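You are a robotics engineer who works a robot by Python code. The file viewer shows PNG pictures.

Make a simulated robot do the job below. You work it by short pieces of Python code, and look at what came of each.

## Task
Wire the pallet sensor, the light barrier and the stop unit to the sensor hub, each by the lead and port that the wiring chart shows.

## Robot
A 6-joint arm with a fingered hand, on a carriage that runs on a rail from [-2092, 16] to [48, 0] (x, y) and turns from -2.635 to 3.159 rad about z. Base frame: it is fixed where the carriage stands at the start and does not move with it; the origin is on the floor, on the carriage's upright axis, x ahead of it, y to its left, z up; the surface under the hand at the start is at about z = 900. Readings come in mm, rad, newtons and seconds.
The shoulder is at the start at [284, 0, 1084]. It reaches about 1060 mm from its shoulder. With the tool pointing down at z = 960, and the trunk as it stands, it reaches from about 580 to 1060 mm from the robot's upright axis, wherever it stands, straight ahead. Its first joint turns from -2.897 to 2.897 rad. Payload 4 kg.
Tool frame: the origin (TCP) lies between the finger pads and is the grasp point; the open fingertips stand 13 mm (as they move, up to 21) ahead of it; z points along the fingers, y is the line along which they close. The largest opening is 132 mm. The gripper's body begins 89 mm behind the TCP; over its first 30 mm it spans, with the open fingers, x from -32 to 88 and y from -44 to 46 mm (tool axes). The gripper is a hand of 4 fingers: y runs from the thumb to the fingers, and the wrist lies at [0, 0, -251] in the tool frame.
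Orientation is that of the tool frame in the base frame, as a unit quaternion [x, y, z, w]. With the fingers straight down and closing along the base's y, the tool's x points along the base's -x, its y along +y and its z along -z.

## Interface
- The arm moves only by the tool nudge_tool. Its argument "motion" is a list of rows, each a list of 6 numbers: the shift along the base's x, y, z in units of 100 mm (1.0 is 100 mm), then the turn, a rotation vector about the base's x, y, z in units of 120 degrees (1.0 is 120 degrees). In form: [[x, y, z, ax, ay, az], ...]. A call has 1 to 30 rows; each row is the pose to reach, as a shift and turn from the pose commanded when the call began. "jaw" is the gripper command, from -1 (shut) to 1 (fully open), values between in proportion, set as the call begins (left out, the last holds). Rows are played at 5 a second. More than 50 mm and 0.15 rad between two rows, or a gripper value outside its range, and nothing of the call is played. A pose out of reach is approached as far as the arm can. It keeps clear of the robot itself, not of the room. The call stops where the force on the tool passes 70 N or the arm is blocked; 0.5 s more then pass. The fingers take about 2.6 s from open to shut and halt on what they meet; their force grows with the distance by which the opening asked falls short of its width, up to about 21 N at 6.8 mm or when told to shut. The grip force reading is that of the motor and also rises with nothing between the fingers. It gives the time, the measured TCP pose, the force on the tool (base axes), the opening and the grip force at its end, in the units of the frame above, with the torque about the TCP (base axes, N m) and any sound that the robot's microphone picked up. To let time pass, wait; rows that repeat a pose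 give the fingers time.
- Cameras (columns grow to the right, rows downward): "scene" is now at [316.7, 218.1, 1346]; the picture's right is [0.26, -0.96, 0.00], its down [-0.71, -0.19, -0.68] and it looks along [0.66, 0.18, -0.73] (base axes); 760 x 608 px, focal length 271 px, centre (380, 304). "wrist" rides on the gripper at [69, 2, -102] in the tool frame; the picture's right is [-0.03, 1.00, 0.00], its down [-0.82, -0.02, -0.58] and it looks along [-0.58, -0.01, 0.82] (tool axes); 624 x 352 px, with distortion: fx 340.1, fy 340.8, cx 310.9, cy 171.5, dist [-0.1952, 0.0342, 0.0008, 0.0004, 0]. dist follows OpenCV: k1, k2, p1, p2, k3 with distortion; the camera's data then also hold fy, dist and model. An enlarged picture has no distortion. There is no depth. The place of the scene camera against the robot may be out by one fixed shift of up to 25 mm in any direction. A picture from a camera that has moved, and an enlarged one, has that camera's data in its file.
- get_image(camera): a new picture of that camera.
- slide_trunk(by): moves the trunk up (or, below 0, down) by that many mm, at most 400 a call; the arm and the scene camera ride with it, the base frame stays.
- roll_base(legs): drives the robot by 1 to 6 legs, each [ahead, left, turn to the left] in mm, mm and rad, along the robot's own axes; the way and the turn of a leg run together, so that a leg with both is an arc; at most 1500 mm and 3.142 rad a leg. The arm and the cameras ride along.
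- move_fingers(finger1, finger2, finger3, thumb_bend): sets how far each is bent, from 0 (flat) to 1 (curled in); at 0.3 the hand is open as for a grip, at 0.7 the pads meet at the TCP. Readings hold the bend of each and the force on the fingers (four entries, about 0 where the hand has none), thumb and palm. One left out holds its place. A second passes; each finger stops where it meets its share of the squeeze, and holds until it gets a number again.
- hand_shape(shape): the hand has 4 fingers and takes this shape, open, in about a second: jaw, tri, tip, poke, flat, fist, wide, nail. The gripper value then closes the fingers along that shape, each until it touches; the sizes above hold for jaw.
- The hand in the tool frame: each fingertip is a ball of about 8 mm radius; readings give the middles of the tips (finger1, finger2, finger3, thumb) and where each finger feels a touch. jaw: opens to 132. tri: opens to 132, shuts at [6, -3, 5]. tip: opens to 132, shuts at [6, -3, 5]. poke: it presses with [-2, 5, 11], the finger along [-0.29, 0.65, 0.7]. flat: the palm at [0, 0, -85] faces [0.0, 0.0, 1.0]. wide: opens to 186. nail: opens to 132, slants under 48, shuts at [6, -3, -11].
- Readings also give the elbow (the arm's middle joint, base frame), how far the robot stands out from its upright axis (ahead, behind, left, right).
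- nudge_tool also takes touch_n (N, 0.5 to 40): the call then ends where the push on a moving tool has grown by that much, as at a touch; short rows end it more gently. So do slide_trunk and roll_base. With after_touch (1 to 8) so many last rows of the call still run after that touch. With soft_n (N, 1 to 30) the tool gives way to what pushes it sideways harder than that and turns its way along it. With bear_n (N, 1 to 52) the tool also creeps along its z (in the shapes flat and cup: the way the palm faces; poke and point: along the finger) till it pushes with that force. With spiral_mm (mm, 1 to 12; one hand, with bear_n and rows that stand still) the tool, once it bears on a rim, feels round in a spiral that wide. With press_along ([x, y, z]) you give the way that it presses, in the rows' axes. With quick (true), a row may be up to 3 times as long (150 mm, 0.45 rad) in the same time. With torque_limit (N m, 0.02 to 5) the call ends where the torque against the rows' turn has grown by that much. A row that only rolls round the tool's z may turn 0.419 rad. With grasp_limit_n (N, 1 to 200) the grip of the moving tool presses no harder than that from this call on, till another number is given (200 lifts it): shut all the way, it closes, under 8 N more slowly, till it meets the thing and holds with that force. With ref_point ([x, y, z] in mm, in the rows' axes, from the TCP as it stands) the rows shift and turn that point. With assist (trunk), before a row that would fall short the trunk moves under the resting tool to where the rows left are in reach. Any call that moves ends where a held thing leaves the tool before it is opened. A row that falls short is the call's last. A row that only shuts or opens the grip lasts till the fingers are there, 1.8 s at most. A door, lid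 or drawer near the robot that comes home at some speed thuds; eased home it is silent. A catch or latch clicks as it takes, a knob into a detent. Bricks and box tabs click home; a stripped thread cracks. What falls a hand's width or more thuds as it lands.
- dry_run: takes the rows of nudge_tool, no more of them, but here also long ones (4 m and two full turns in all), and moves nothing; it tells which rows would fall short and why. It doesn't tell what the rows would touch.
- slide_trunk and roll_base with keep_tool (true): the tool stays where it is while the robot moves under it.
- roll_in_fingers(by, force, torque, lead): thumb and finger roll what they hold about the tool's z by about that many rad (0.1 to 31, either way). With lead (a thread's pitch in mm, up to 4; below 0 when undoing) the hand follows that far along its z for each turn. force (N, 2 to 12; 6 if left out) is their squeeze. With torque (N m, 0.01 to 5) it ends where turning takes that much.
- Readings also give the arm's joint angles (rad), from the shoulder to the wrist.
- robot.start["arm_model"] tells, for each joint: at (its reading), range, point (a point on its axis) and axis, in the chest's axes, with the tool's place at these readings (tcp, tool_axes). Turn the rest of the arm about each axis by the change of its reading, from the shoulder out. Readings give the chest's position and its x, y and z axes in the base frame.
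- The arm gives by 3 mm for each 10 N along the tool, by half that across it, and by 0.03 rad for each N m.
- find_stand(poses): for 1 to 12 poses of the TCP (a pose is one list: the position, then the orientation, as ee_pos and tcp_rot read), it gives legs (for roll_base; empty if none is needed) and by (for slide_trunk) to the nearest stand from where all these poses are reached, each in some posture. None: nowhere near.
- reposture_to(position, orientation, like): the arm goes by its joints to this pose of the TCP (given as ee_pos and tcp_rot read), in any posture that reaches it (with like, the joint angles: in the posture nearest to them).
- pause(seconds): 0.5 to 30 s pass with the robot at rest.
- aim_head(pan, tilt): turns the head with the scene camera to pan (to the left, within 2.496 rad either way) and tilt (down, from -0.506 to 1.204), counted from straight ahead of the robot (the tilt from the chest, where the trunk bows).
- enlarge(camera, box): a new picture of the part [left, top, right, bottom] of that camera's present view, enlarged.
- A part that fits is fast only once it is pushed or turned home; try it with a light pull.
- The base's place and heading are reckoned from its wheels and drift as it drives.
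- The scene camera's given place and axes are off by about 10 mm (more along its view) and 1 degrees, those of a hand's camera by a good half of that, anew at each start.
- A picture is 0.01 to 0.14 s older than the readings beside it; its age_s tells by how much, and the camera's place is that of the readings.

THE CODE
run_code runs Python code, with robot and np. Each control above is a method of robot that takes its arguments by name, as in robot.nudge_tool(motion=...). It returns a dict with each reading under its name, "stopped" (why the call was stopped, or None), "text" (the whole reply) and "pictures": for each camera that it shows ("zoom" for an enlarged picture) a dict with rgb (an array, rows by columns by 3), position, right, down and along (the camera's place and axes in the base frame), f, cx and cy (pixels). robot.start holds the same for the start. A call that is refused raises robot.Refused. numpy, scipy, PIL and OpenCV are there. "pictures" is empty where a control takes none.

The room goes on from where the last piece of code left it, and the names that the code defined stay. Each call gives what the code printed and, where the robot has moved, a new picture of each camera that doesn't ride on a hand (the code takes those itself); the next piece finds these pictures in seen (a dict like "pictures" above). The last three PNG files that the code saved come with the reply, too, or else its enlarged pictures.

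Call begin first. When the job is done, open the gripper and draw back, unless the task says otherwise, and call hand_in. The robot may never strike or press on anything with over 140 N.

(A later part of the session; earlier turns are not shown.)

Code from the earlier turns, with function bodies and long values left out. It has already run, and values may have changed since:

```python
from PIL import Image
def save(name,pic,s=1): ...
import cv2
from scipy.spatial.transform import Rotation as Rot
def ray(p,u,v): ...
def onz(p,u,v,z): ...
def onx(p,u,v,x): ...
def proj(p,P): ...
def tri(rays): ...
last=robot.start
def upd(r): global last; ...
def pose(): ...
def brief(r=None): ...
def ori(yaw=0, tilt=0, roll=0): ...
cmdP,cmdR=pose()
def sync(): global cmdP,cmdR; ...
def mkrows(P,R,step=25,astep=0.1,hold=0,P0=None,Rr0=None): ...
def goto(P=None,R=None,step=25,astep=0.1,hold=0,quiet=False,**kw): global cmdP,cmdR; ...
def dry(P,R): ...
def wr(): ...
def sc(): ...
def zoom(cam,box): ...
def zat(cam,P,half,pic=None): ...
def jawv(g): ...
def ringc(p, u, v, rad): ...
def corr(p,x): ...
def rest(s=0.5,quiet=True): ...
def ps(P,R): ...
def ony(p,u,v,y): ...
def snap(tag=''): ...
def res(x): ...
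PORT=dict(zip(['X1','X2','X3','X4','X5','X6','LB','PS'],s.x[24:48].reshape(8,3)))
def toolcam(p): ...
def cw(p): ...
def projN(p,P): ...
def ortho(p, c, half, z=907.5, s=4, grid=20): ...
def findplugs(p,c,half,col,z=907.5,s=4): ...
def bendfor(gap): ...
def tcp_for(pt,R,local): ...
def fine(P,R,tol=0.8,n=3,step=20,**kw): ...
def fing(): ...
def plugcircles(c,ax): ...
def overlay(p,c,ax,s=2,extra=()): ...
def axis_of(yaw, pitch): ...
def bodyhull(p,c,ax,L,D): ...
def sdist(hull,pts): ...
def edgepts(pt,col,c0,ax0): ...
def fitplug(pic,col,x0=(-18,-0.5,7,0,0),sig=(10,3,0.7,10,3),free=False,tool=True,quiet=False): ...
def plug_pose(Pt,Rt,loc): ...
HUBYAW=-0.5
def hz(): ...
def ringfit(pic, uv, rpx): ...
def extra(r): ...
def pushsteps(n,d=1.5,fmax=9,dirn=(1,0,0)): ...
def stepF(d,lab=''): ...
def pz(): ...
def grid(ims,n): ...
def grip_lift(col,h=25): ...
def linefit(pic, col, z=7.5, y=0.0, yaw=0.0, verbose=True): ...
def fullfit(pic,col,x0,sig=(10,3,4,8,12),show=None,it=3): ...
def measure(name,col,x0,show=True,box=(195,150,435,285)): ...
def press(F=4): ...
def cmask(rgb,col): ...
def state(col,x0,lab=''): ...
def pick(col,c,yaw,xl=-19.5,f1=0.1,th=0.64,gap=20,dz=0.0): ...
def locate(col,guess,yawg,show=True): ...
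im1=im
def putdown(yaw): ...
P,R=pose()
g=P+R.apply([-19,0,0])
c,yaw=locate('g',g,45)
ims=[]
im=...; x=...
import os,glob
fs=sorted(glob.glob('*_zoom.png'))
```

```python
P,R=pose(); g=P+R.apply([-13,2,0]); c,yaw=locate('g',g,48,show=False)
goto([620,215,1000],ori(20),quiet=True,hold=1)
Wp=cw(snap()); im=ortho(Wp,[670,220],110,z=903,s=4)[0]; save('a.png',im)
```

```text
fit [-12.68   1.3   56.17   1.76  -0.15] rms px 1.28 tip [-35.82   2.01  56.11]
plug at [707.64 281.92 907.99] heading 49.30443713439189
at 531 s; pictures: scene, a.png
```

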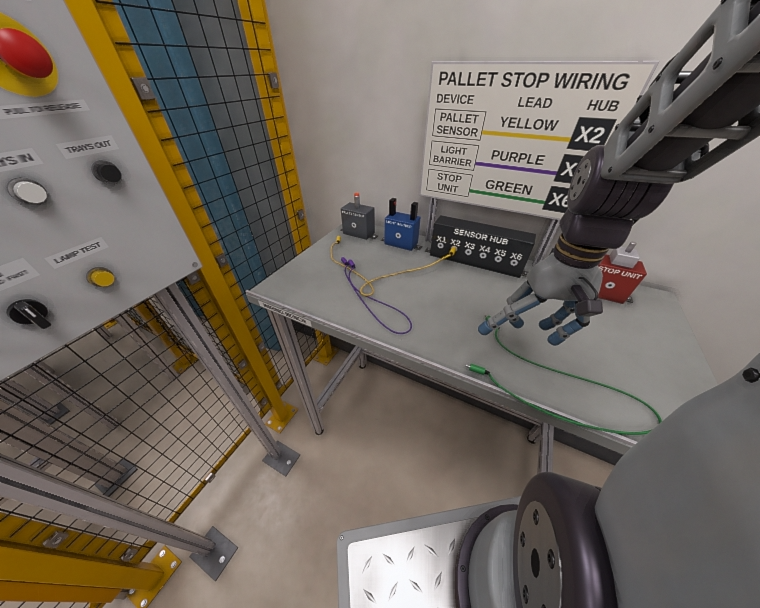

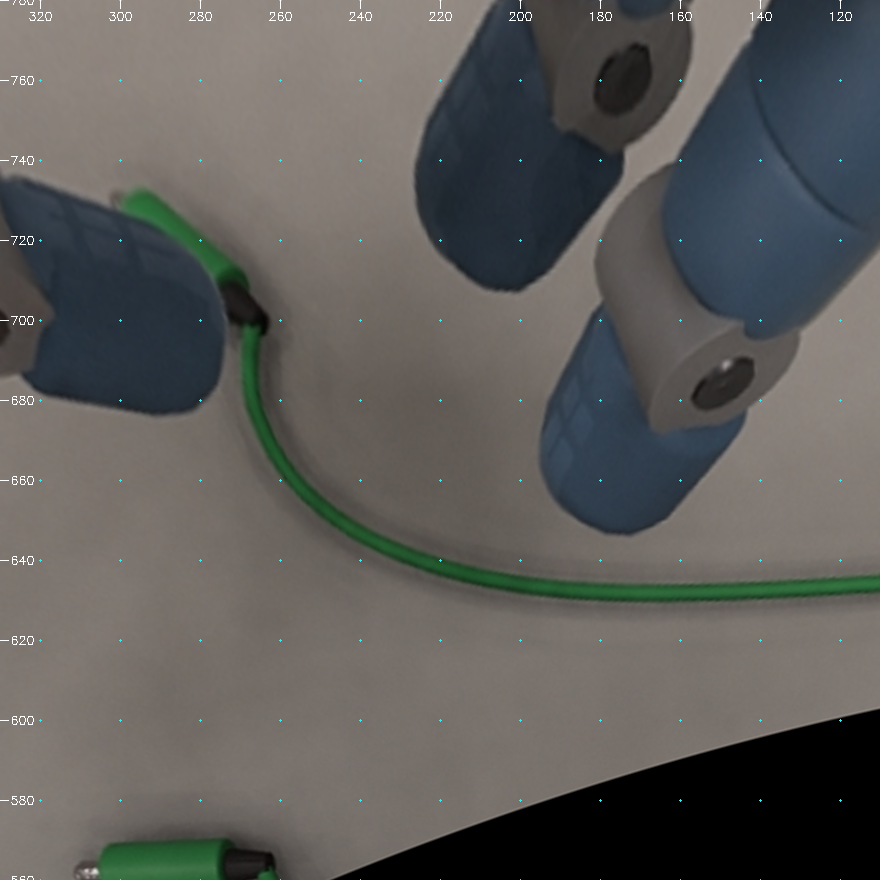

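```python
def cablepoint(W,guess,col,rad=14,z=903,half=60):
    im,raw,X,Y=ortho(W,guess,half,z,4); m=cmask(raw,col)>0; pts=np.c_[X[m],Y[m]]
    p=pts[np.argmin(np.linalg.norm(pts-np.array(guess[:2]),axis=1))]
    for i in range(3):
        q=pts[np.linalg.norm(pts-p,axis=1)<rad]; mu=q.mean(0); ev,V=np.linalg.eigh(np.cov(q.T)); d=V[:,1]
        q2=pts[np.linalg.norm(pts-p,axis=1)<5]; n=V[:,0]; p=p+n*((q2.mean(0)-p)@n)
    ang=np.degrees(np.arctan2(d[1],d[0]))%180
    cv2.circle(im,(int((guess[1]+half-p[1])*4),int((guess[0]+half-p[0])*4)),4,(255,0,0),1)
    print('cable at',p,'dir',ang,'width',np.sqrt(12*ev[0])); return p,ang,im
goto([600,400,1000],ori(60),quiet=True,hold=1,jaw=0.8); rest(1.5)
Wp=cw(snap()); save('a.png',ortho(Wp,[630,450],110,z=903,s=4)[0])
```

```text
at 535 s; pictures: scene, a.png
```

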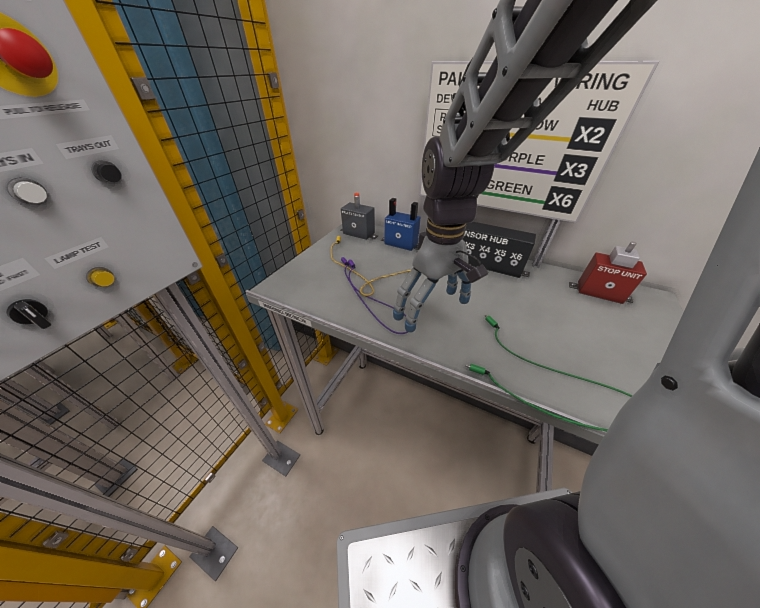

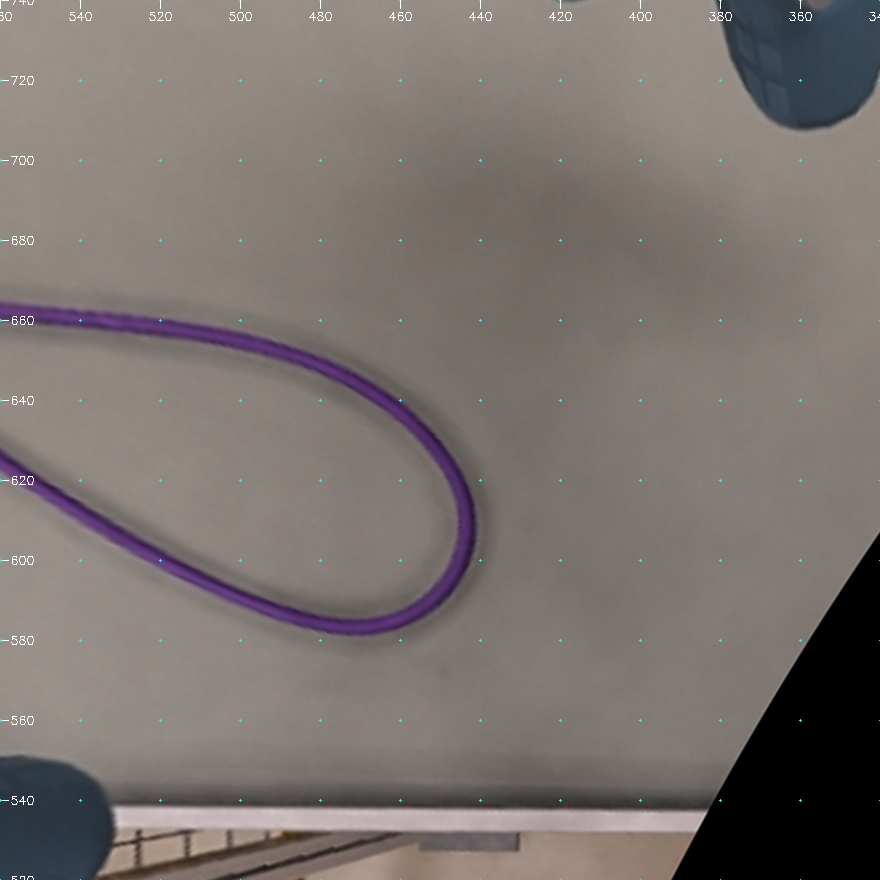

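```python
cp_,cang,_=cablepoint(Wp,[643,467],'p')
goto(tcp_for([c[0],c[1],950],ori(yaw),[-20,0,5]),ori(yaw),jaw=jawv(22),hold=3,quiet=True)
upd(robot.move_fingers(finger1=0.1,thumb_bend=0.62)); rest(2.5)
c,yaw=locate('g',c,yaw,show=False)
x=pick('g',c,yaw,xl=-20,th=0.62)
upd(robot.move_fingers(finger2=0.70,finger3=0.70)); x,ax,tip,im=state('g',x,'closed')
assert min(last['finger forces'][1:3])>1
goto(cmdP+[0,0,15],step=5,quiet=True)
def seat(col,x,pt,heading,target=5.0,fmax=9):
    Rs=ori(heading); fine(tcp_for([pt[0],pt[1],917],Rs,[-18,x[1],7.5]),Rs,step=15,tol=0.7)
    x,ax,tip,im0=state(col,x,'above')
    goto(cmdP+[0,0,-8],step=0.8,touch_n=2); x,ax,tip,im=state(col,x,'touch')
    for i in range(7):
        F=stepF([0,0,-1]); x,ax,tip,im=state(col,x,'press')
        if x[2]<target or F[2]>fmax: break
    goto(cmdP+[0,0,12],step=3,hold=1,quiet=True); x,ax,tip,im2=state(col,x,'lifted')
    save('a.png',np.vstack([np.hstack([im0,im]),np.hstack([im2,im2*0])]),0.6); return x
x=seat('g',x,cp_,cang+25)
```

```text
cable at [642.25 467.67] dir 58.15934996843093 width 4.159124785220258
fit [-22.02  -1.91  45.42  -0.22  -0.25] rms px 0.82 tip [-45.17  -2.    45.32]
plug at [709.37 282.03 908.  ] heading 49.318311339773935
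t 546.9 pos [696.4, 266.5, 923.8] q [-0.419, 0.908, -0.003, -0.001] F [-0.1, 0.0, -1.2] T [0.01, -0.01, 0.01] gap 101.5 gf 0.0 stop None
t 550.7 pos [696.4, 267.1, 914.3] q [-0.419, 0.908, -0.003, -0.001] F [-0.1, -0.4, 0.5] T [0.01, 0.03, 0.0] gap 101.5 gf 0.1 stop stopped in row 14: the force on the tool changed by as much as was asked; the commanded pose now lies on the row's line, as far along as the tool got
down t 550.7 ff [0.0, 0.4, 0.2, 0.0] tips [[-17.8, 18.5, 4.4], [-18.1, -19.3, 5.1]] touch [None, [-20.6, 17.1, 13.9], None, None] full [-20.37  -0.63   7.06  -0.27  -0.14] n 60 med 0.24 tip [-43.52  -0.74   7.01]
closed t 552.0 ff [0.0, 6.8, 11.0, 0.0] tips [[-18.0, 11.6, 7.3], [-18.3, -12.9, 7.0]] touch [None, [-17.6, 6.1, 7.4], [-18.6, -9.1, 11.1], None] full [-20.28   0.3    9.48   0.58  -0.13] n 41 med 0.29 tip [-43.43   0.53   9.43]
t 558.1 pos [640.5, 449.6, 925.5] q [-0.662, 0.75, 0.004, 0.0] F [-0.6, 0.4, 0.1] T [0.01, 0.04, 0.04] gap 101.6 gf 6.0 stop None
above t 558.1 ff [0.1, 6.0, 5.8, 0.1] tips [[-18.2, 14.7, 7.5], [-17.8, -10.1, 6.9]] touch [None, [-18.0, 7.1, 7.6], [-17.9, -4.8, 8.0], None] full [-20.55   1.84   9.87   0.55  -0.69] n 42 med 0.26 tip [-43.7    2.07   9.59]
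t 560.8 pos [639.1, 449.0, 918.8] q [-0.662, 0.75, 0.004, 0.001] F [0.8, 0.3, 2.1] T [0.02, 0.01, 0.01] gap 101.6 gf 6.6 stop stopped in row 10: the force on the tool changed by as much as was asked; the commanded pose now lies on the row's line, as far along as the tool got
touch t 560.8 ff [0.1, 7.0, 6.6, 0.0] tips [[-18.2, 14.7, 7.5], [-17.8, -10.1, 6.9]] touch [None, [-17.7, 7.8, 8.2], [-18.4, -4.9, 7.8], None] full [-20.28   1.94   9.22   0.64  -0.21] n 42 med 0.27 tip [-43.43   2.19   9.13]
 [0, 0, -1] cmd [639.1 449.  917.8] pos [639.1, 449.1, 918.5] F [-0.08  0.44  2.04] T [0.02, 0.02, 0.01] ff [7.1, 6.9] []
press t 561.8 ff [0.1, 7.1, 6.9, 0.0] tips [[-18.2, 14.7, 7.5], [-17.8, -10.1, 6.9]] touch [None, [-17.6, 7.7, 7.6], [-17.4, -5.2, 8.1], None] full [-20.31   1.93   9.11   0.63  -0.14] n 42 med 0.26 tip [-43.46   2.18   9.05]
 [0, 0, -1] cmd [639.1 449.  916.8] pos [640.4, 450.0, 918.7] F [-0.21  1.18  3.54] T [0.06, -0.03, 0.01] ff [7.7, 7.2] []
press t 562.9 ff [0.0, 7.7, 7.2, 0.0] tips [[-18.2, 14.7, 7.5], [-17.8, -10.1, 6.9]] touch [None, [-19.0, 8.7, 8.0], [-18.0, -5.5, 7.5], None] full [-20.28   2.02   8.81   0.82  -0.24] n 40 med 0.25 tip [-43.43   2.35   8.72]
 [0, 0, -1] cmd [639.1 449.  915.8] pos [640.3, 450.5, 918.2] F [-0.35  1.24  4.16] T [0.05, -0.01, 0.02] ff [7.9, 7.4] []
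press t 564.0 ff [0.0, 7.9, 7.4, 0.0] tips [[-18.2, 14.7, 7.5], [-17.8, -10.1, 6.9]] touch [None, [-19.3, 8.5, 8.4], [-17.7, -4.4, 8.0], None] full [-20.54   2.04   8.97   0.93   0.09] n 39 med 0.27 tip [-43.69   2.41   9.  ]
 [0, 0, -1] cmd [639.1 449.  914.8] pos [639.4, 448.1, 917.5] F [-0.15  1.49  4.02] T [0.06, -0.02, 0.02] ff [7.3, 7.6] []
press t 565.1 ff [0.0, 7.3, 7.6, 0.1] tips [[-18.2, 14.7, 7.5], [-17.8, -10.1, 6.9]] touch [None, [-19.2, 8.3, 7.6], [-17.7, -6.3, 7.8], None] full [-20.66   1.92   9.09   1.27   3.6 ] n 41 med 0.33 tip [-43.76   2.44  10.54]
 [0, 0, -1] cmd [639.1 449.  913.8] pos [638.6, 449.6, 915.3] F [-0.04  0.02  4.59] T [0.07, -0.06, 0.01] ff [7.8, 8.3] []
press t 567.0 ff [0.0, 7.8, 8.3, 0.0] tips [[-18.2, 14.7, 7.5], [-17.8, -10.1, 6.9]] touch [None, [-18.5, 8.0, 8.7], [-17.0, -4.5, 8.2], None] full [-21.14   2.15   8.65   1.45   4.08] n 40 med 0.29 tip [-44.22   2.73  10.29]
 [0, 0, -1] cmd [639.1 449.  912.8] pos [638.6, 449.6, 915.2] F [ 0.11 -0.19  5.7 ] T [0.08, 0.01, 0.04] ff [8.9, 8.0] []
press t 569.0 ff [0.0, 8.9, 8.0, 0.0] tips [[-18.2, 14.7, 7.5], [-17.8, -10.1, 6.9]] touch [None, [-17.5, 9.4, 9.3], [-18.8, -4.8, 8.2], None] full [-21.13   2.22   8.3    1.68   4.46] n 39 med 0.26 tip [-44.2    2.89  10.1 ]
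 [0, 0, -1] cmd [639.1 449.  911.8] pos [638.6, 449.6, 915.0] F [-0.36 -0.57  8.15] T [0.13, 0.01, -0.02] ff [12.0, 7.3] []
press t 570.8 ff [0.0, 12.0, 7.3, 0.1] tips [[-18.2, 14.7, 7.5], [-17.8, -10.1, 6.9]] touch [None, [-17.4, 9.5, 10.3], [-18.0, -5.2, 7.5], None] full [-21.31   2.26   8.47   0.83   3.85] n 39 med 0.27 tip [-44.41   2.6   10.03]
lifted t 571.9 ff [0.1, 6.7, 6.7, 0.1] tips [[-18.2, 14.7, 7.5], [-17.8, -10.1, 6.9]] touch [None, [-18.0, 8.4, 8.2], [-18.2, -5.5, 8.4], None] full [-21.08   2.16   8.69   1.08   4.16] n 38 med 0.28 tip [-44.16   2.59  10.37]
at 572 s; pictures: scene, a.png
```

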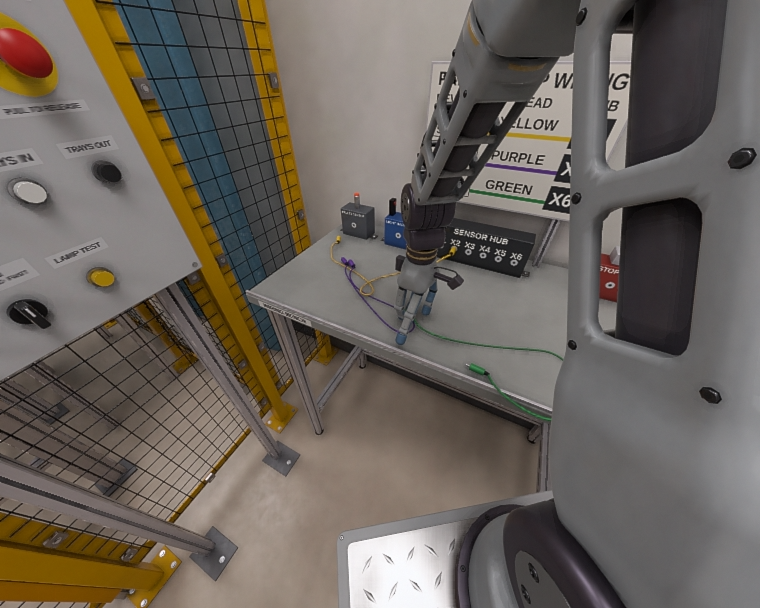

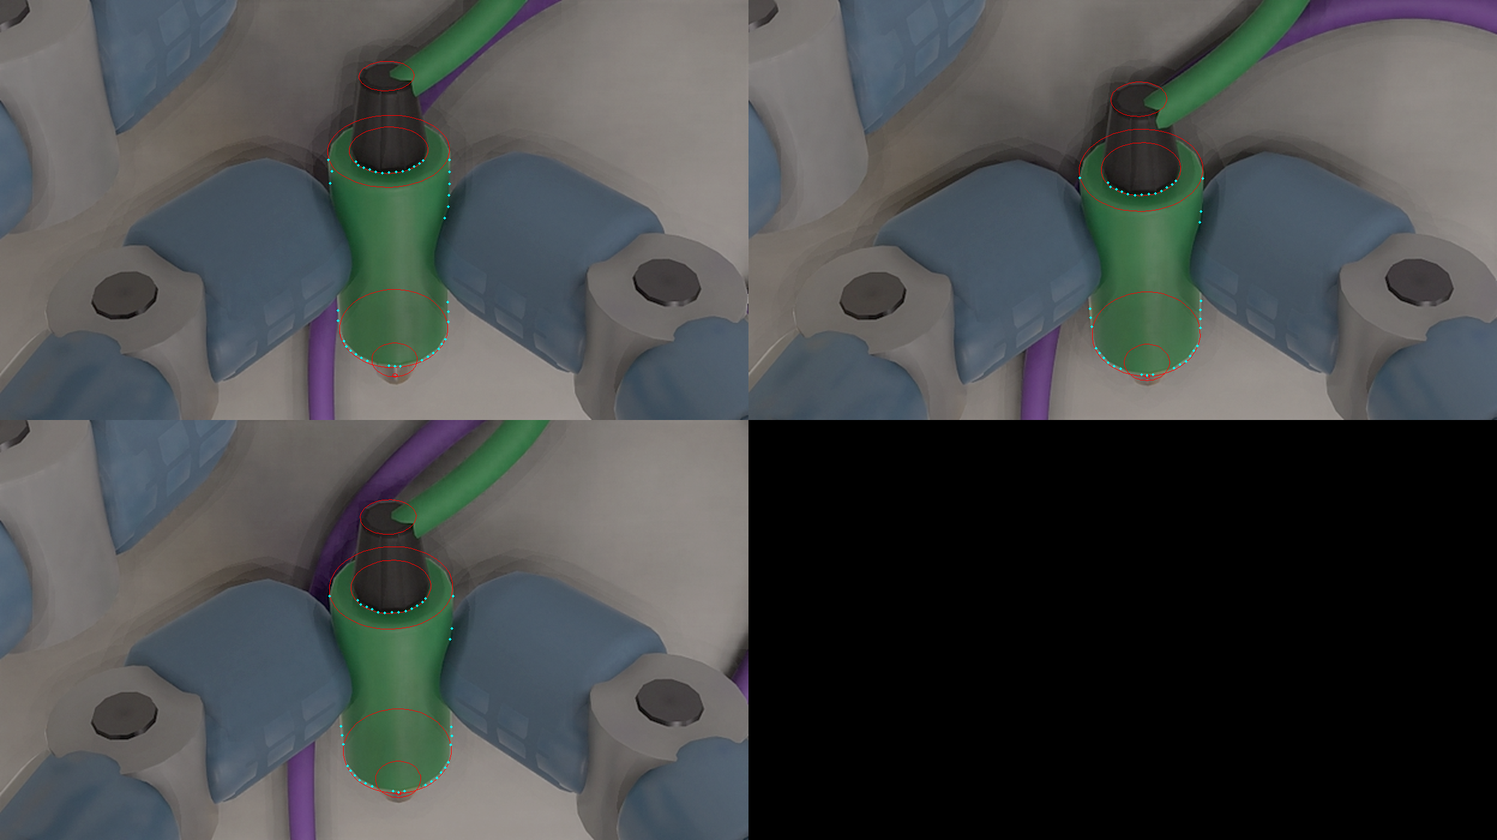

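```python
def rear_in(col,x,f1=0.64,th=0.66):
    for i in range(4):
        upd(robot.move_fingers(finger1=f1,thumb_bend=th))
        if last['fingertips'][0][1]<22: break
    return state(col,x,'rear in')
def align(ax,roll,yaw0=HUBYAW,lim=(-2,12)):
    # orientation with this roll that points the plug along the port axis
    want=np.array([np.cos(np.radians(yaw0)),np.sin(np.radians(yaw0)),0])
    Rb=ori(yaw0,0,roll); yw=np.degrees(np.arctan2(ax[1],-ax[0])); pt=np.clip(np.degrees(np.arcsin(ax[2])),*lim)
    a=Rb.apply(axis_of(yw,pt)); v=np.cross(a,want); return Rot.from_rotvec(v/np.linalg.norm(v)*np.arcsin(np.linalg.norm(v)))*Rb
goto([700,380,930],ori(50),step=15,quiet=True)
x,ax,tip,im=rear_in('g',x)
goto([800,290,950],ori(10,0,20),step=15,quiet=True); x,ax,tip,im=state('g',x,'carried')
Ri=align(ax,40); print(Ri.apply(ax),Ri.apply([0,0,1]))
fine(tcp_for(PORT['X6']-[15,0,0],Ri,tip),Ri,step=12); fing()
x,ax,tip,off=measure('X6','g',x)
```

```text
rear in t 577.1 ff [0.0, 6.3, 6.9, 0.0] tips [[-18.2, 14.7, 7.5], [-17.8, -10.1, 6.9]] touch [None, [-19.4, 7.7, 7.7], [-18.1, -4.9, 8.0], None] full [-21.35   2.12   9.05   2.32   5.23] n 41 med 0.24 tip [-44.39   3.05  11.16]
carried t 580.3 ff [0.0, 6.2, 6.8, 0.1] tips [[-18.2, 14.7, 7.5], [-17.8, -10.1, 6.9]] touch [None, [-19.1, 8.3, 7.6], [-17.9, -4.2, 7.6], None] full [-21.66   2.14   9.58   2.67   5.83] n 38 med 0.29 tip [-44.66   3.21  11.94]
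[ 1.   -0.01  0.  ] [ 0.11  0.64 -0.76]
t 584.3 pos [868.2, 263.1, 949.6] q [0.04, 0.938, 0.341, 0.039] F [0.7, 1.1, 0.3] T [0.0, -0.01, 0.02] gap 18.9 gf 6.5 stop None
tips [[17.8, 18.6, 6.3], [-18.2, 14.7, 7.5], [-17.8, -10.1, 6.9], [18.0, -13.8, 4.9]] ff [0.0, 6.3, 6.6, 0.1, 0.0, 0.0] bend [0.63, 0.66, 0.68, 0.66] {'touch': [None, [-19.0, 7.9, 7.9], [-18.3, -4.5, 7.3], None]}
full [-20.99   2.13   9.04   2.63   6.49] n 39 med 0.29 tip [-43.97   3.18  11.66]
port-tip by model [15.95 -0.4   0.08] by picture [15.95 -0.17  0.76] plug axis [ 1.    0.01 -0.01]
at 585 s; pictures: scene, a.png
```

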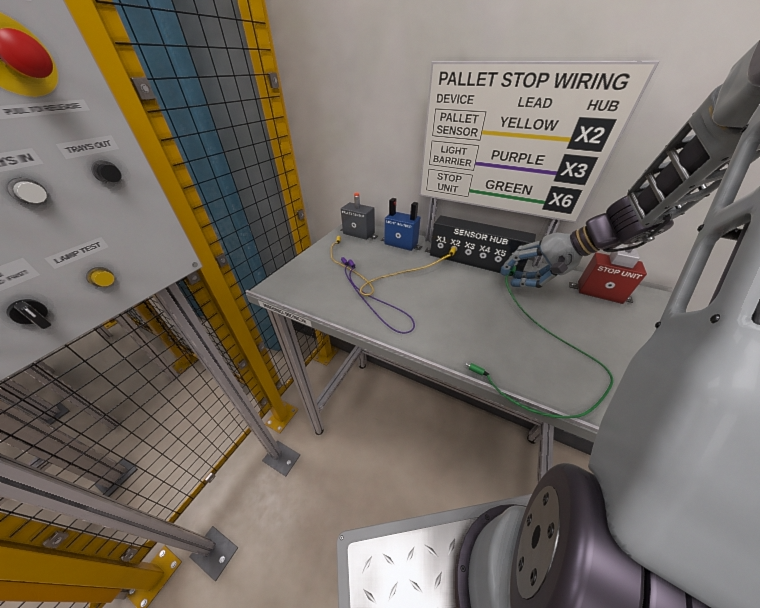

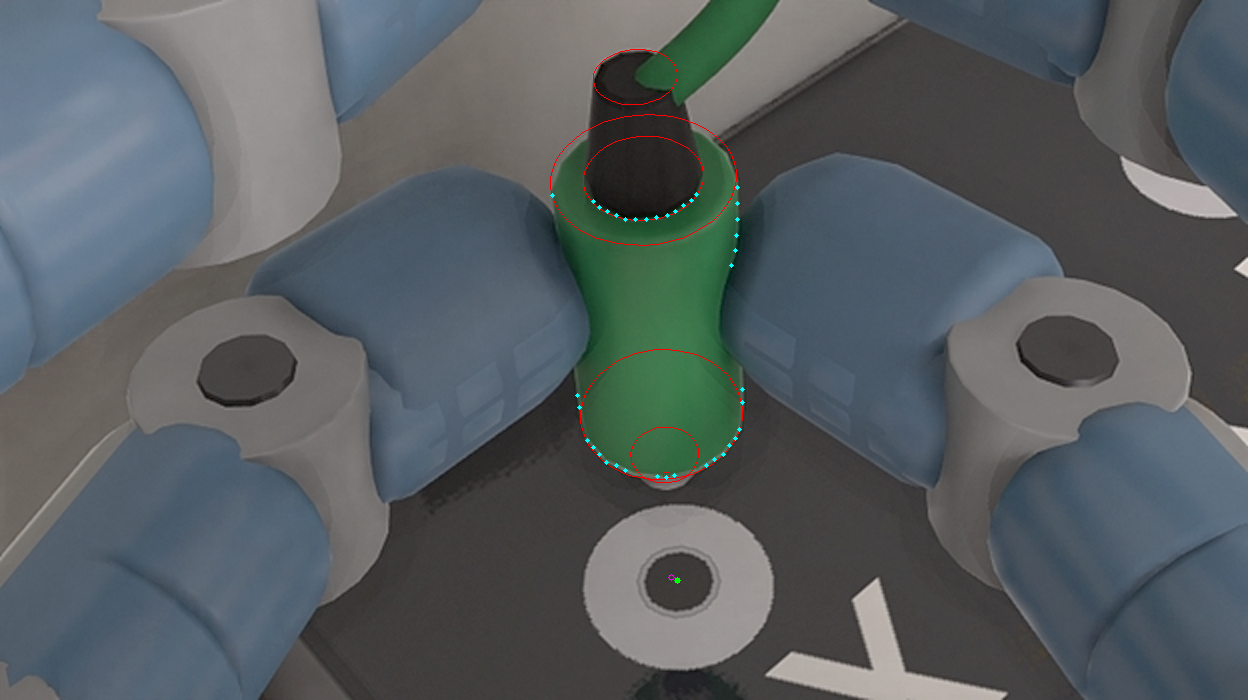

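```python
goto(cmdP+[9,-0.1,0.5],step=3,hold=1,quiet=True)
r=goto(cmdP+[12,0,0],step=0.8,touch_n=3)
x,ax,tip,im=state('g',x,'touch'); print('tip',pose()[0]+pose()[1].apply(tip)-PORT['X6'])
x00=x[0]; snapd=False
for i in range(8):
    r=goto(cmdP+[2,0,0],step=2,hold=2,quiet=True); print('F',r.get('mean force'),extra(r),end=' ')
    x,ax,tip,im=state('g',x); print('   tip',pose()[0]+pose()[1].apply(tip)-PORT['X6'])
    if 'snap' in r['text']: snapd=True; break
    if x[0]-x00>3.5 or r['stopped'] or r['ft_force'][0]<-16: break
save('a.png',im)
```

```text
t 589.5 pos [887.2, 262.5, 950.0] q [0.041, 0.939, 0.341, 0.039] F [0.2, 0.6, 0.2] T [0.04, -0.01, 0.05] gap 18.4 gf 7.2 stop stopped in row 15: the force on the tool changed by as much as was asked; the commanded pose now lies on the row's line, as far along as the tool got
touch t 589.5 ff [0.0, 6.9, 6.6, 0.0] tips [[-18.2, 14.7, 7.5], [-17.8, -10.1, 6.9]] touch [None, [-19.3, 7.7, 7.8], [-17.9, -4.6, 8.9], None] full [-20.85   2.31   8.9    4.38   5.97] n 40 med 0.25 tip [-43.81   4.07  11.31]
tip [2.91 0.09 1.21]
F [-2.85, 0.3, 0.26] []  t 590.1 ff [0.1, 6.8, 6.7, 0.0] tips [[-18.2, 14.7, 7.5], [-17.8, -10.1, 6.9]] touch [None, [-18.8, 8.9, 8.1], [-17.8, -5.5, 8.1], None] full [-20.25   2.17   8.62   4.1    5.32] n 41 med 0.32 tip [-43.24   3.82  10.76]
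   tip [ 2.78 -0.19  1.24]
F [-5.23, -0.03, 0.43] []  t 590.8 ff [0.1, 6.8, 6.8, 0.1] tips [[-18.2, 14.7, 7.5], [-17.8, -10.1, 6.9]] touch [None, [-19.0, 7.8, 7.4], [-18.3, -5.2, 8.1], None] full [-20.07   2.19   8.58   4.47   5.02] n 41 med 0.27 tip [-43.06   3.99  10.6 ]
   tip [3.88 0.95 0.6 ]
F [-8.04, -0.32, 0.18] []  t 591.9 ff [0.0, 6.5, 7.2, 0.0] tips [[-18.2, 14.7, 7.5], [-17.8, -10.1, 6.9]] touch [None, [-18.9, 8.1, 7.9], [-17.4, -5.0, 7.2], None] full [-19.78   2.04   8.76   4.22   5.57] n 40 med 0.29 tip [-42.76   3.74  11.  ]
   tip [5.2  0.75 1.82]
F [-9.94, -0.42, 0.01] []  t 592.6 ff [0.0, 6.9, 7.2, 0.0] tips [[-18.2, 14.7, 7.5], [-17.8, -10.1, 6.9]] touch [None, [-18.7, 7.5, 7.6], [-18.6, -6.3, 8.4], None] full [-19.34   2.04   8.9    5.48   5.16] n 41 med 0.27 tip [-42.29   4.24  10.98]
   tip [ 6.36 -0.99  0.93]
F [-8.58, -0.78, 0.58] []  t 593.3 ff [0.0, 7.1, 6.9, 0.0] tips [[-18.2, 12.8, 7.3], [-17.8, -10.1, 6.9]] touch [None, [-19.3, 8.0, 8.1], [-17.9, -6.2, 8.2], None] full [-16.28   1.68   8.71   4.9    4.23] n 31 med 0.36 tip [-39.28   3.65  10.42]
   tip [4.18 0.51 0.95]
at 593 s; pictures: scene, a.png
```

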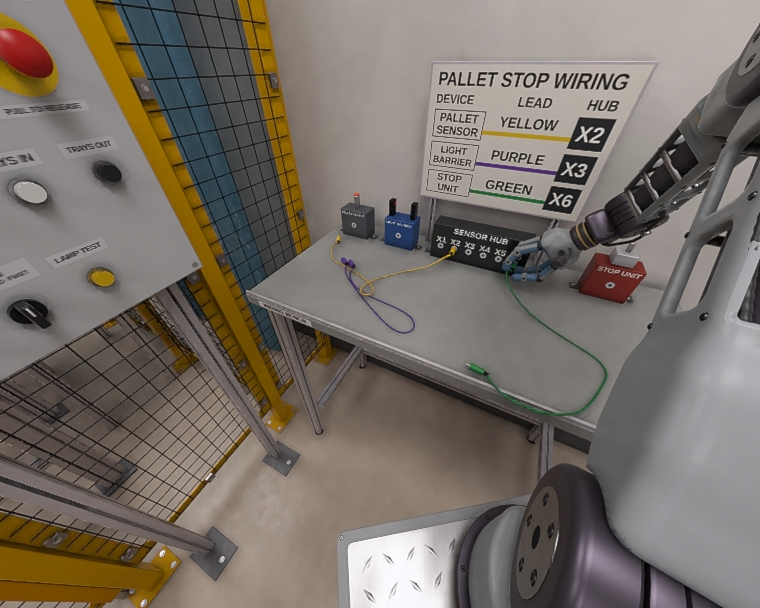

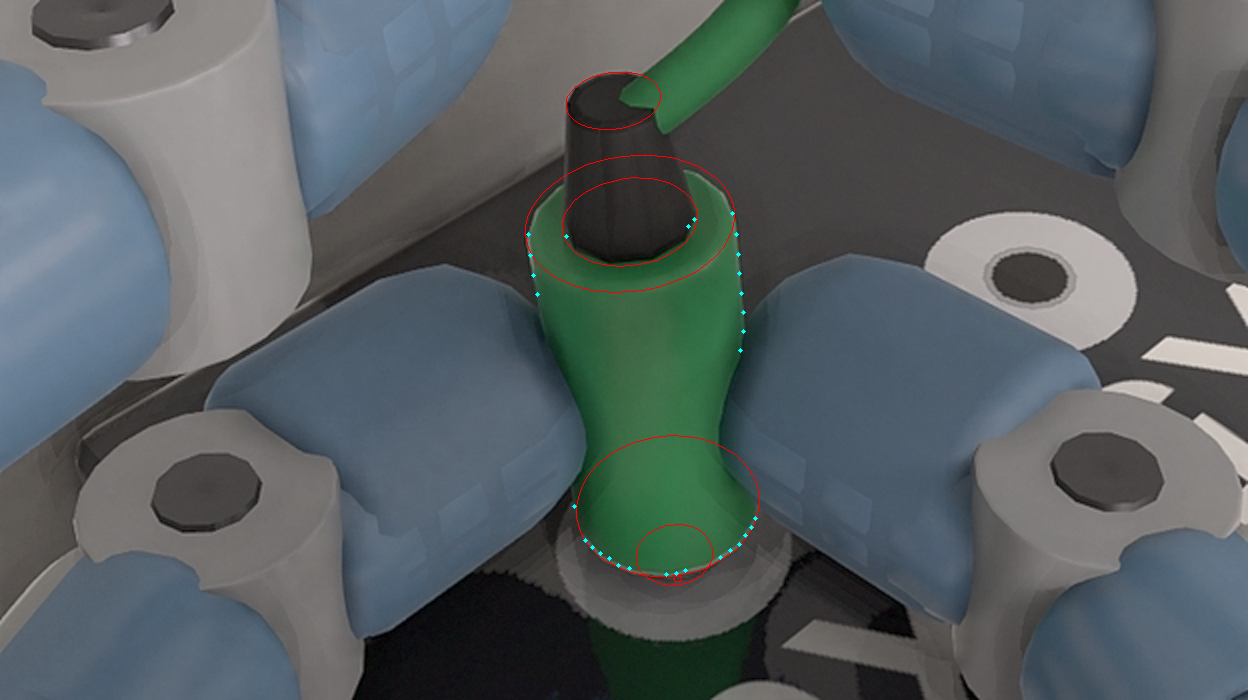

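```python
def seat_push(col,x,name,nmax=8):
    r=goto(jaw=-1,hold=1,quiet=True); print('F',r['ft_force'],end=' '); x,ax,tip,im=state(col,x,'shut'); ok=False
    for i in range(nmax):
        r=goto(cmdP+[2,0,0],step=2,hold=2,quiet=True); F=np.array(r.get('mean force',r['ft_force'])); print('F',F,extra(r),end=' ')
        x,ax,tip,im=state(col,x)
        if tip is not None: print('   tip',pose()[0]+pose()[1].apply(tip)-PORT[name])
        if 'snap' in r['text']: ok=True; break
        if x[0]>-12.5 or r['stopped'] or F[0]<-19: break
    if im is not None: save('a.png',im)
    return ok,x
goto(cmdP+[-2.5,0,0],step=3,hold=1)
ok,x=seat_push('g',x,'X6')
```

```text
t 593.8 pos [893.0, 263.4, 949.7] q [0.041, 0.939, 0.339, 0.038] F [-2.8, 0.1, 0.5] T [0.0, 0.02, 0.01] gap 17.8 gf 7.0 stop None
F [-1.4, 0.8, -0.2] shut t 595.3 ff [0.0, 7.2, 7.8, 0.0] tips [[-18.0, 12.0, 6.0], [-17.8, -11.9, 6.1]] touch [None, [-19.5, 7.1, 7.1], [-18.2, -6.5, 6.5], None] full [-17.05   0.67   8.74   7.01   5.13] n 39 med 0.2 tip [-39.93   3.49  10.81]
F [-4.99  1.51  1.13] []  t 596.1 ff [0.1, 20.1, 20.5, 0.0] tips [[-17.8, 10.8, 6.4], [-17.9, -11.6, 5.7]] touch [None, [-18.9, 6.8, 7.4], [-18.2, -6.2, 7.1], None] full [-16.89   0.5    8.84   6.82   5.36] n 28 med 0.23 tip [-39.78   3.24  11.  ]
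   tip [5.03 0.75 0.96]
F [-10.97   0.87   1.17] []  t 596.8 ff [0.1, 20.8, 20.7, 0.0] tips [[-17.8, 10.8, 6.4], [-17.9, -11.6, 5.7]] touch [None, [-20.2, 7.6, 6.6], [-18.5, -7.2, 7.1], None] full [-16.43   0.42   8.7    7.01   6.04] n 29 med 0.26 tip [-39.28   3.22  11.13]
   tip [ 5.89 -0.67  1.63]
F [-11.62  -0.06   1.86] []  t 597.5 ff [0.0, 20.8, 22.4, 0.0] tips [[-17.8, 10.8, 6.4], [-17.9, -11.6, 5.7]] touch [None, [-18.2, 7.5, 7.6], [-18.1, -7.3, 7.6], None] full [-16.46   0.27   8.82   7.03   6.88] n 27 med 0.42 tip [-39.27   3.08  11.59]
   tip [7.66 0.58 0.71]
F [-12.86   0.45   3.11] ['heard: snap']  t 598.2 ff [0.0, 22.0, 21.8, 0.0] tips [[-17.8, 10.8, 6.4], [-17.9, -11.6, 5.7]] touch [None, [-18.8, 6.9, 7.3], [-17.8, -6.8, 6.9], None] full [-16.38   0.33   8.88   7.7    7.01] n 27 med 0.31 tip [-39.15   3.41  11.71]
   tip [8.97 0.13 2.45]
at 598 s; pictures: scene, a.png
```

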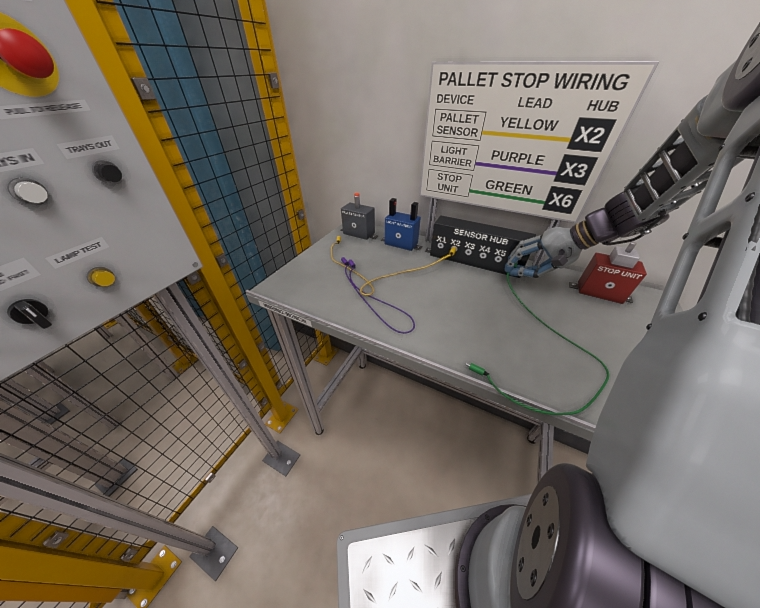

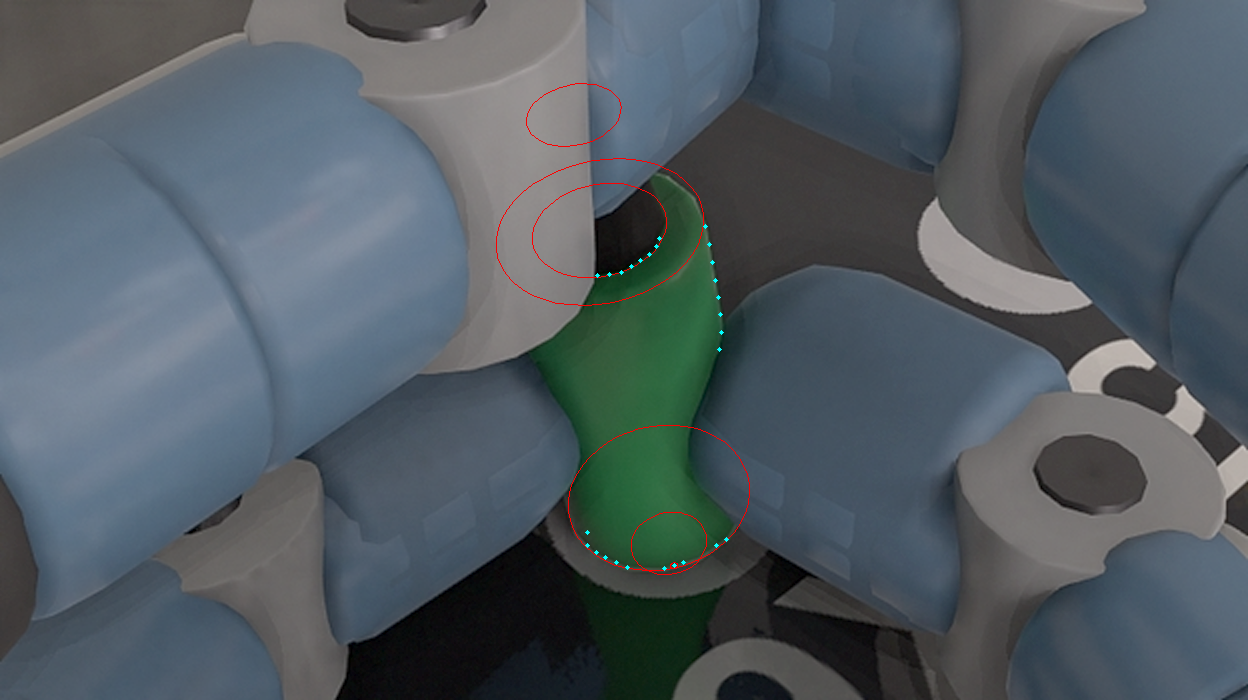

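```python
def finish(name,gap=24):
    F=stepF([1.2,0,0],'extra')
    d=np.clip(F*0.4,-8,8); d[1:]=np.clip(d[1:],-1.5,1.5); F=stepF(list(np.round(d,1)),'ease')
    for i in range(6):
        if F[0]>2.5: break
        F=stepF([-1.5 if F[0]<-2 else -1.0,0,0],'pull')
    held=F[0]>2.5
    stepF([1.5,0,0],'back')
    goto(jaw=jawv(gap),hold=6,quiet=True); a=zoom('wrist',(205,130,425,270))['rgb']
    goto(cmdP+cmdR.apply([4,0,-35]),step=6,hold=1,quiet=True)
    print('held on pull:',held); return a
def inspect(name,P,R,half=90):
    goto(P,R,step=20,hold=1,jaw=0.6,quiet=True); rest(1.0); return zat('wrist',PORT[name]-[15,0,0],half)['rgb']
a=finish('X6')
b=inspect('X6',[860,268,1010],ori(0,8))
save('a.png',grid([a,b],1),1.3)
```

```text
!! off by [-5.7  0.1  2.2] 0.003763720021797691
clock: 599.3
ee_pos: [898.2, 262.6, 952.2]
tcp_rot: [0.04, 0.938, 0.342, 0.038]
ft_force: [-14.7, 0.7, 2.8]
mean force: [-14.58, 0.33, 3.56]
wrist_torque: [0.02, -0.04, 0.09]
finger_gap: 0.0
grasp_force: 21.4
shape: jaw
bend: [0.69, 0.68, 0.68, 0.7]
finger forces: [0.0, 21.9, 20.3, 0.0, 0.0, 0.0]
fingertips: [[18.3, 7.8, 5.9], [-17.8, 10.8, 6.4], [-17.9, -11.6, 5.7], [19.3, 2.9, 4.0]]
touch: [-, [
extra [1.2, 0, 0] cmd [898.2 262.6 952.2] pos [898.2, 262.6, 952.2] F [-14.58   0.33   3.56] T [0.02, -0.04, 0.09] ff [21.9, 20.3] []
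ease [np.float64(-5.8), np.float64(0.1), np.float64(1.4)] cmd [892.4 262.7 953.6] pos [897.6, 263.0, 951.4] F [-0.04  0.32 -1.42] T [0.01, 0.04, 0.0] ff [17.8, 19.5] []
!! off by [ 5.5 -1.1 -2.6] 0.004879534406821041
clock: 602.6
ee_pos: [896.9, 261.6, 951.0]
tcp_rot: [0.041, 0.938, 0.341, 0.04]
ft_force: [3.1, -0.6, 0.8]
mean force: [4.71, 0.71, -0.43]
wrist_torque: [0.0, -0.03, 0.0]
finger_gap: 0.0
grasp_force: 6.9
shape: jaw
bend: [0.69, 0.67, 0.67, 0.7]
finger forces: [0.1, 6.1, 7.1, 0.0, 0.0, 0.0]
fingertips: [[17.9, 8.5, 6.9], [-18.7, 12.0, 6.4], [-16.9, -12.8, 7.3], [18.3, 1.0, 5.0]]
touch: [-, [-19.5, 
pull [-1.0, 0, 0] cmd [896.9 261.6 951. ] pos [896.9, 261.6, 951.0] F [ 4.71  0.71 -0.43] T [0.0, -0.03, 0.0] ff [6.1, 7.1] []
back [1.5, 0, 0] cmd [898.4 261.6 951. ] pos [897.2, 262.0, 951.2] F [ 0.75 -0.11 -0.04] T [0.04, -0.04, -0.01] ff [7.0, 7.3] []
held on pull: True
at 611 s; pictures: scene, a.png
```

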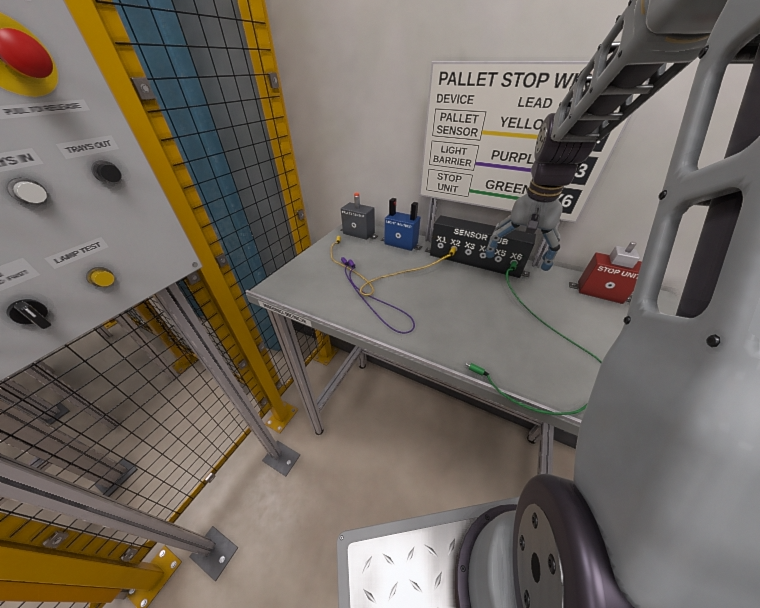

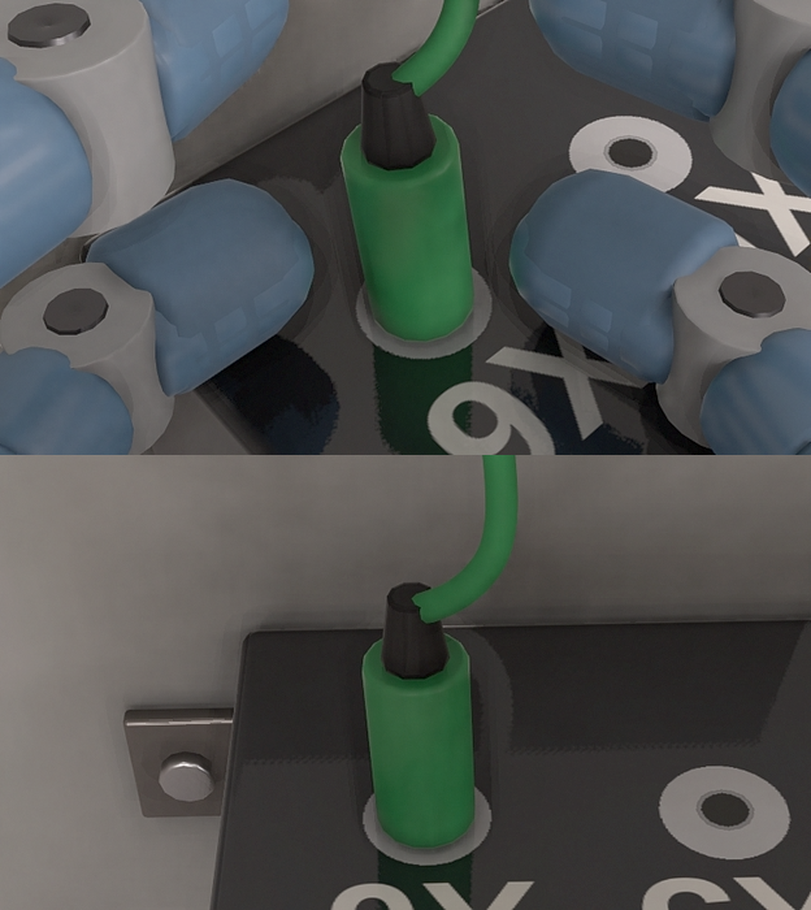

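```python
def goto(P=None,R=None,step=25,astep=0.1,hold=0,quiet=False,**kw):
    global cmdP,cmdR
    P=cmdP.copy() if P is None else np.array(P,float); R=cmdR if R is None else R
    d=P-cmdP; rv=(R*cmdR.inv()).as_rotvec()
    n=max(1,int(np.ceil(max(np.linalg.norm(d)/step,np.linalg.norm(rv)/astep))))
    k=int(np.ceil(n/(30-hold)))
    Ps,Rs=cmdP.copy(),cmdR
    for i in range(1,k+1):
        Pi=Ps+d*i/k; Ri=Rot.from_rotvec(rv*i/k)*Rs
        rows=mkrows(Pi,Ri,step*1.0001,astep*1.0001,hold if i==k else 0)
        r=upd(robot.nudge_tool(motion=[[float(x) for x in a] for a in rows],**kw))
        p,q=pose()
        if r['stopped'] or 'bear_n' in kw or 'soft_n' in kw:
            if 'changed by as much' not in str(r['stopped']): print('STOP',r['stopped'])
            sync(); break
        cmdP,cmdR=Pi,Ri
        if np.linalg.norm(p-Pi)>10 or (q*Ri.inv()).magnitude()>0.06:
            print('!! off by',p-Pi,(q*Ri.inv()).magnitude(),extra(r)); break
    if not quiet: brief(r)
    return r
TL=22; Rg=ori(27,TL)
print(dry(tcp_for([883,816,905],Rg,[-18,0,5.5]),Rg))
goto([800,500,1050],ori(10,10),quiet=True,jaw=jawv(22))
goto([810,740,1020],ori(27,TL),quiet=True)
upd(robot.move_fingers(finger1=0.0,thumb_bend=0.0)); rest(3.0); fing()
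goto(tcp_for([875,812,950],Rg,[-18,0,5.5]),Rg,step=12,hold=1)
rest(0.5); Wp=cw(wr()); save('b.png',Wp,1.5); o,im=findplugs(Wp,[880,812],50,'y',z=908,s=6); save('a.png',im)
```

```text
every row is in reach
fingertips at the last pose, as now bent (base frame): [[825.0, 856.0, 892.0], [855.0, 872.0, 905.0], [909.0, 763.0, 906.0], [879.0, 747.0, 892.0]]
tips [[17.8, 103.9, -12.9], [-18.1, 18.7, 5.3], [-17.9, -19.9, 4.4], [18.7, -100.5, -10.5]] ff [0.1, 0.1, 0.0, 0.0, 0.0, 0.1] bend [0.0, 0.64, 0.63, 0.28] {}
t 622.5 pos [856.3, 805.7, 949.3] q [-0.227, 0.955, 0.043, 0.186] F [-0.1, -0.3, 0.5] T [0.01, -0.02, 0.0] gap 188.8 gf 0.0 stop None
y centre [886.44 819.02] angle 28.9 size [32.76 13.79]
at 623 s; pictures: scene, b.png, a.png
```

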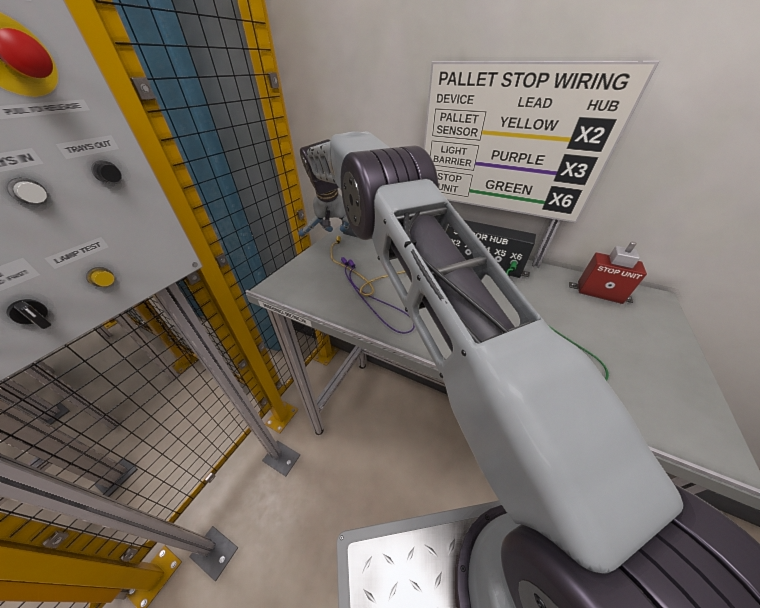

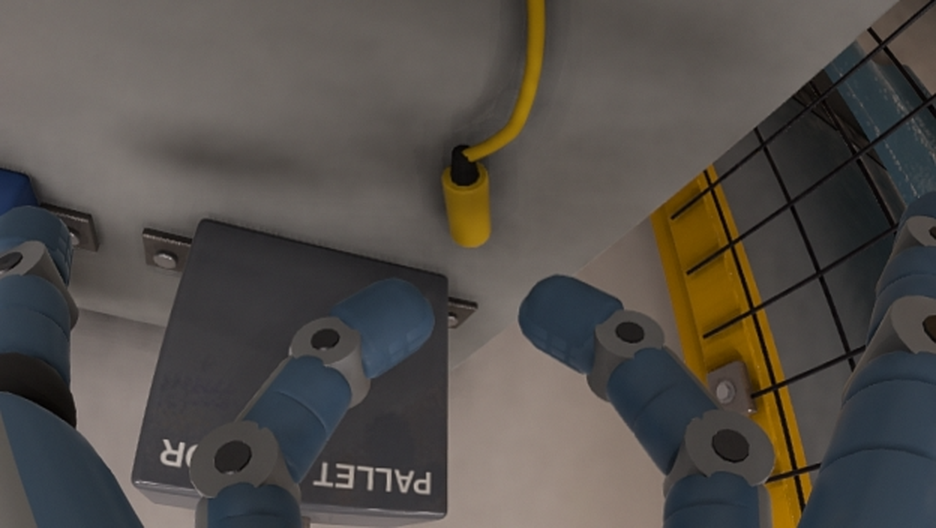

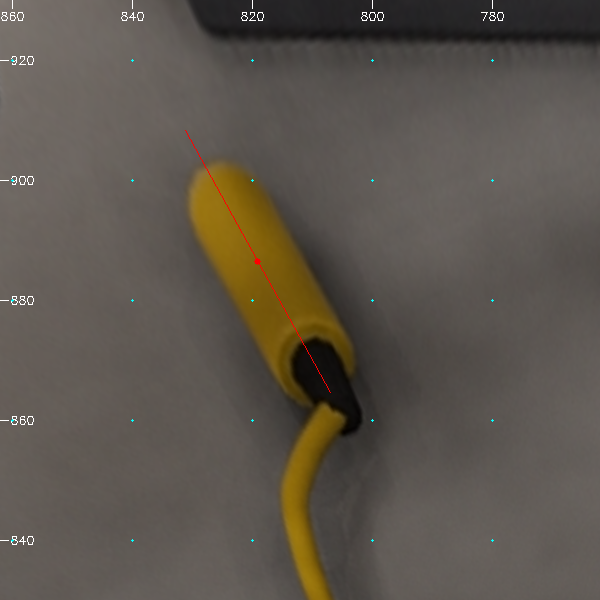

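```python
def tablefit(col,g,yawg,box=None):
    P,R=pose(); W=cw(wr()); g=np.array([g[0],g[1],908.0]); u,v=proj(W,g); half=100; hh=half*352/624; u=min(max(u,half),624-half); v=min(max(v,hh),352-hh)
    Z=zoom('wrist',[u-half,v-hh,u+half,v+hh]); gl=R.inv().apply(g-P)
    a=R.inv().apply([np.cos(np.radians(yawg)),np.sin(np.radians(yawg)),0]); yl=np.degrees(np.arctan2(a[1],-a[0])); pl=np.degrees(np.arcsin(a[2]))
    x,ax,tip,im=fullfit(Z,col,(*gl,yl,pl),sig=(6,6,6,10,0.3),it=4)
    c=P+R.apply(x[:3]); a=R.apply(ax); yaw=np.degrees(np.arctan2(a[1],a[0]))
    o=P+R.apply(toolcam(Z)['position']); c2=o+(c-o)*(908-o[2])/(c[2]-o[2]); print('plug',c,'on table',c2,'heading',yaw); return c2,yaw,x,im
c,yaw,x,im=tablefit('y',[883,817],29); save('a.png',im)
TL=20; Rg=ori(yaw,TL); h=np.array([np.cos(np.radians(yaw)),np.sin(np.radians(yaw)),0])
tg=tcp_for(c-2*h+[0,0,-3],Rg,[-18,0,5.5]); print(dry(tg,Rg).split('\n')[0]); fing()
```

```text
full [-10.32  -0.84  49.7    2.68  21.73] n 60 med 0.24 tip [-31.8    0.16  58.27]
plug [881.88 817.47 907.09] on table [880.86 816.95 908.  ] heading 29.311940327993533
every row is in reach
tips [[17.8, 103.9, -12.9], [-18.1, 18.7, 5.3], [-17.9, -19.9, 4.4], [18.1, -99.3, -9.8]] ff [0.1, 0.1, 0.0, 0.0, 0.1, 0.1] bend [0.0, 0.64, 0.63, 0.31] {}
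at 623 s; pictures: scene, a.png
```

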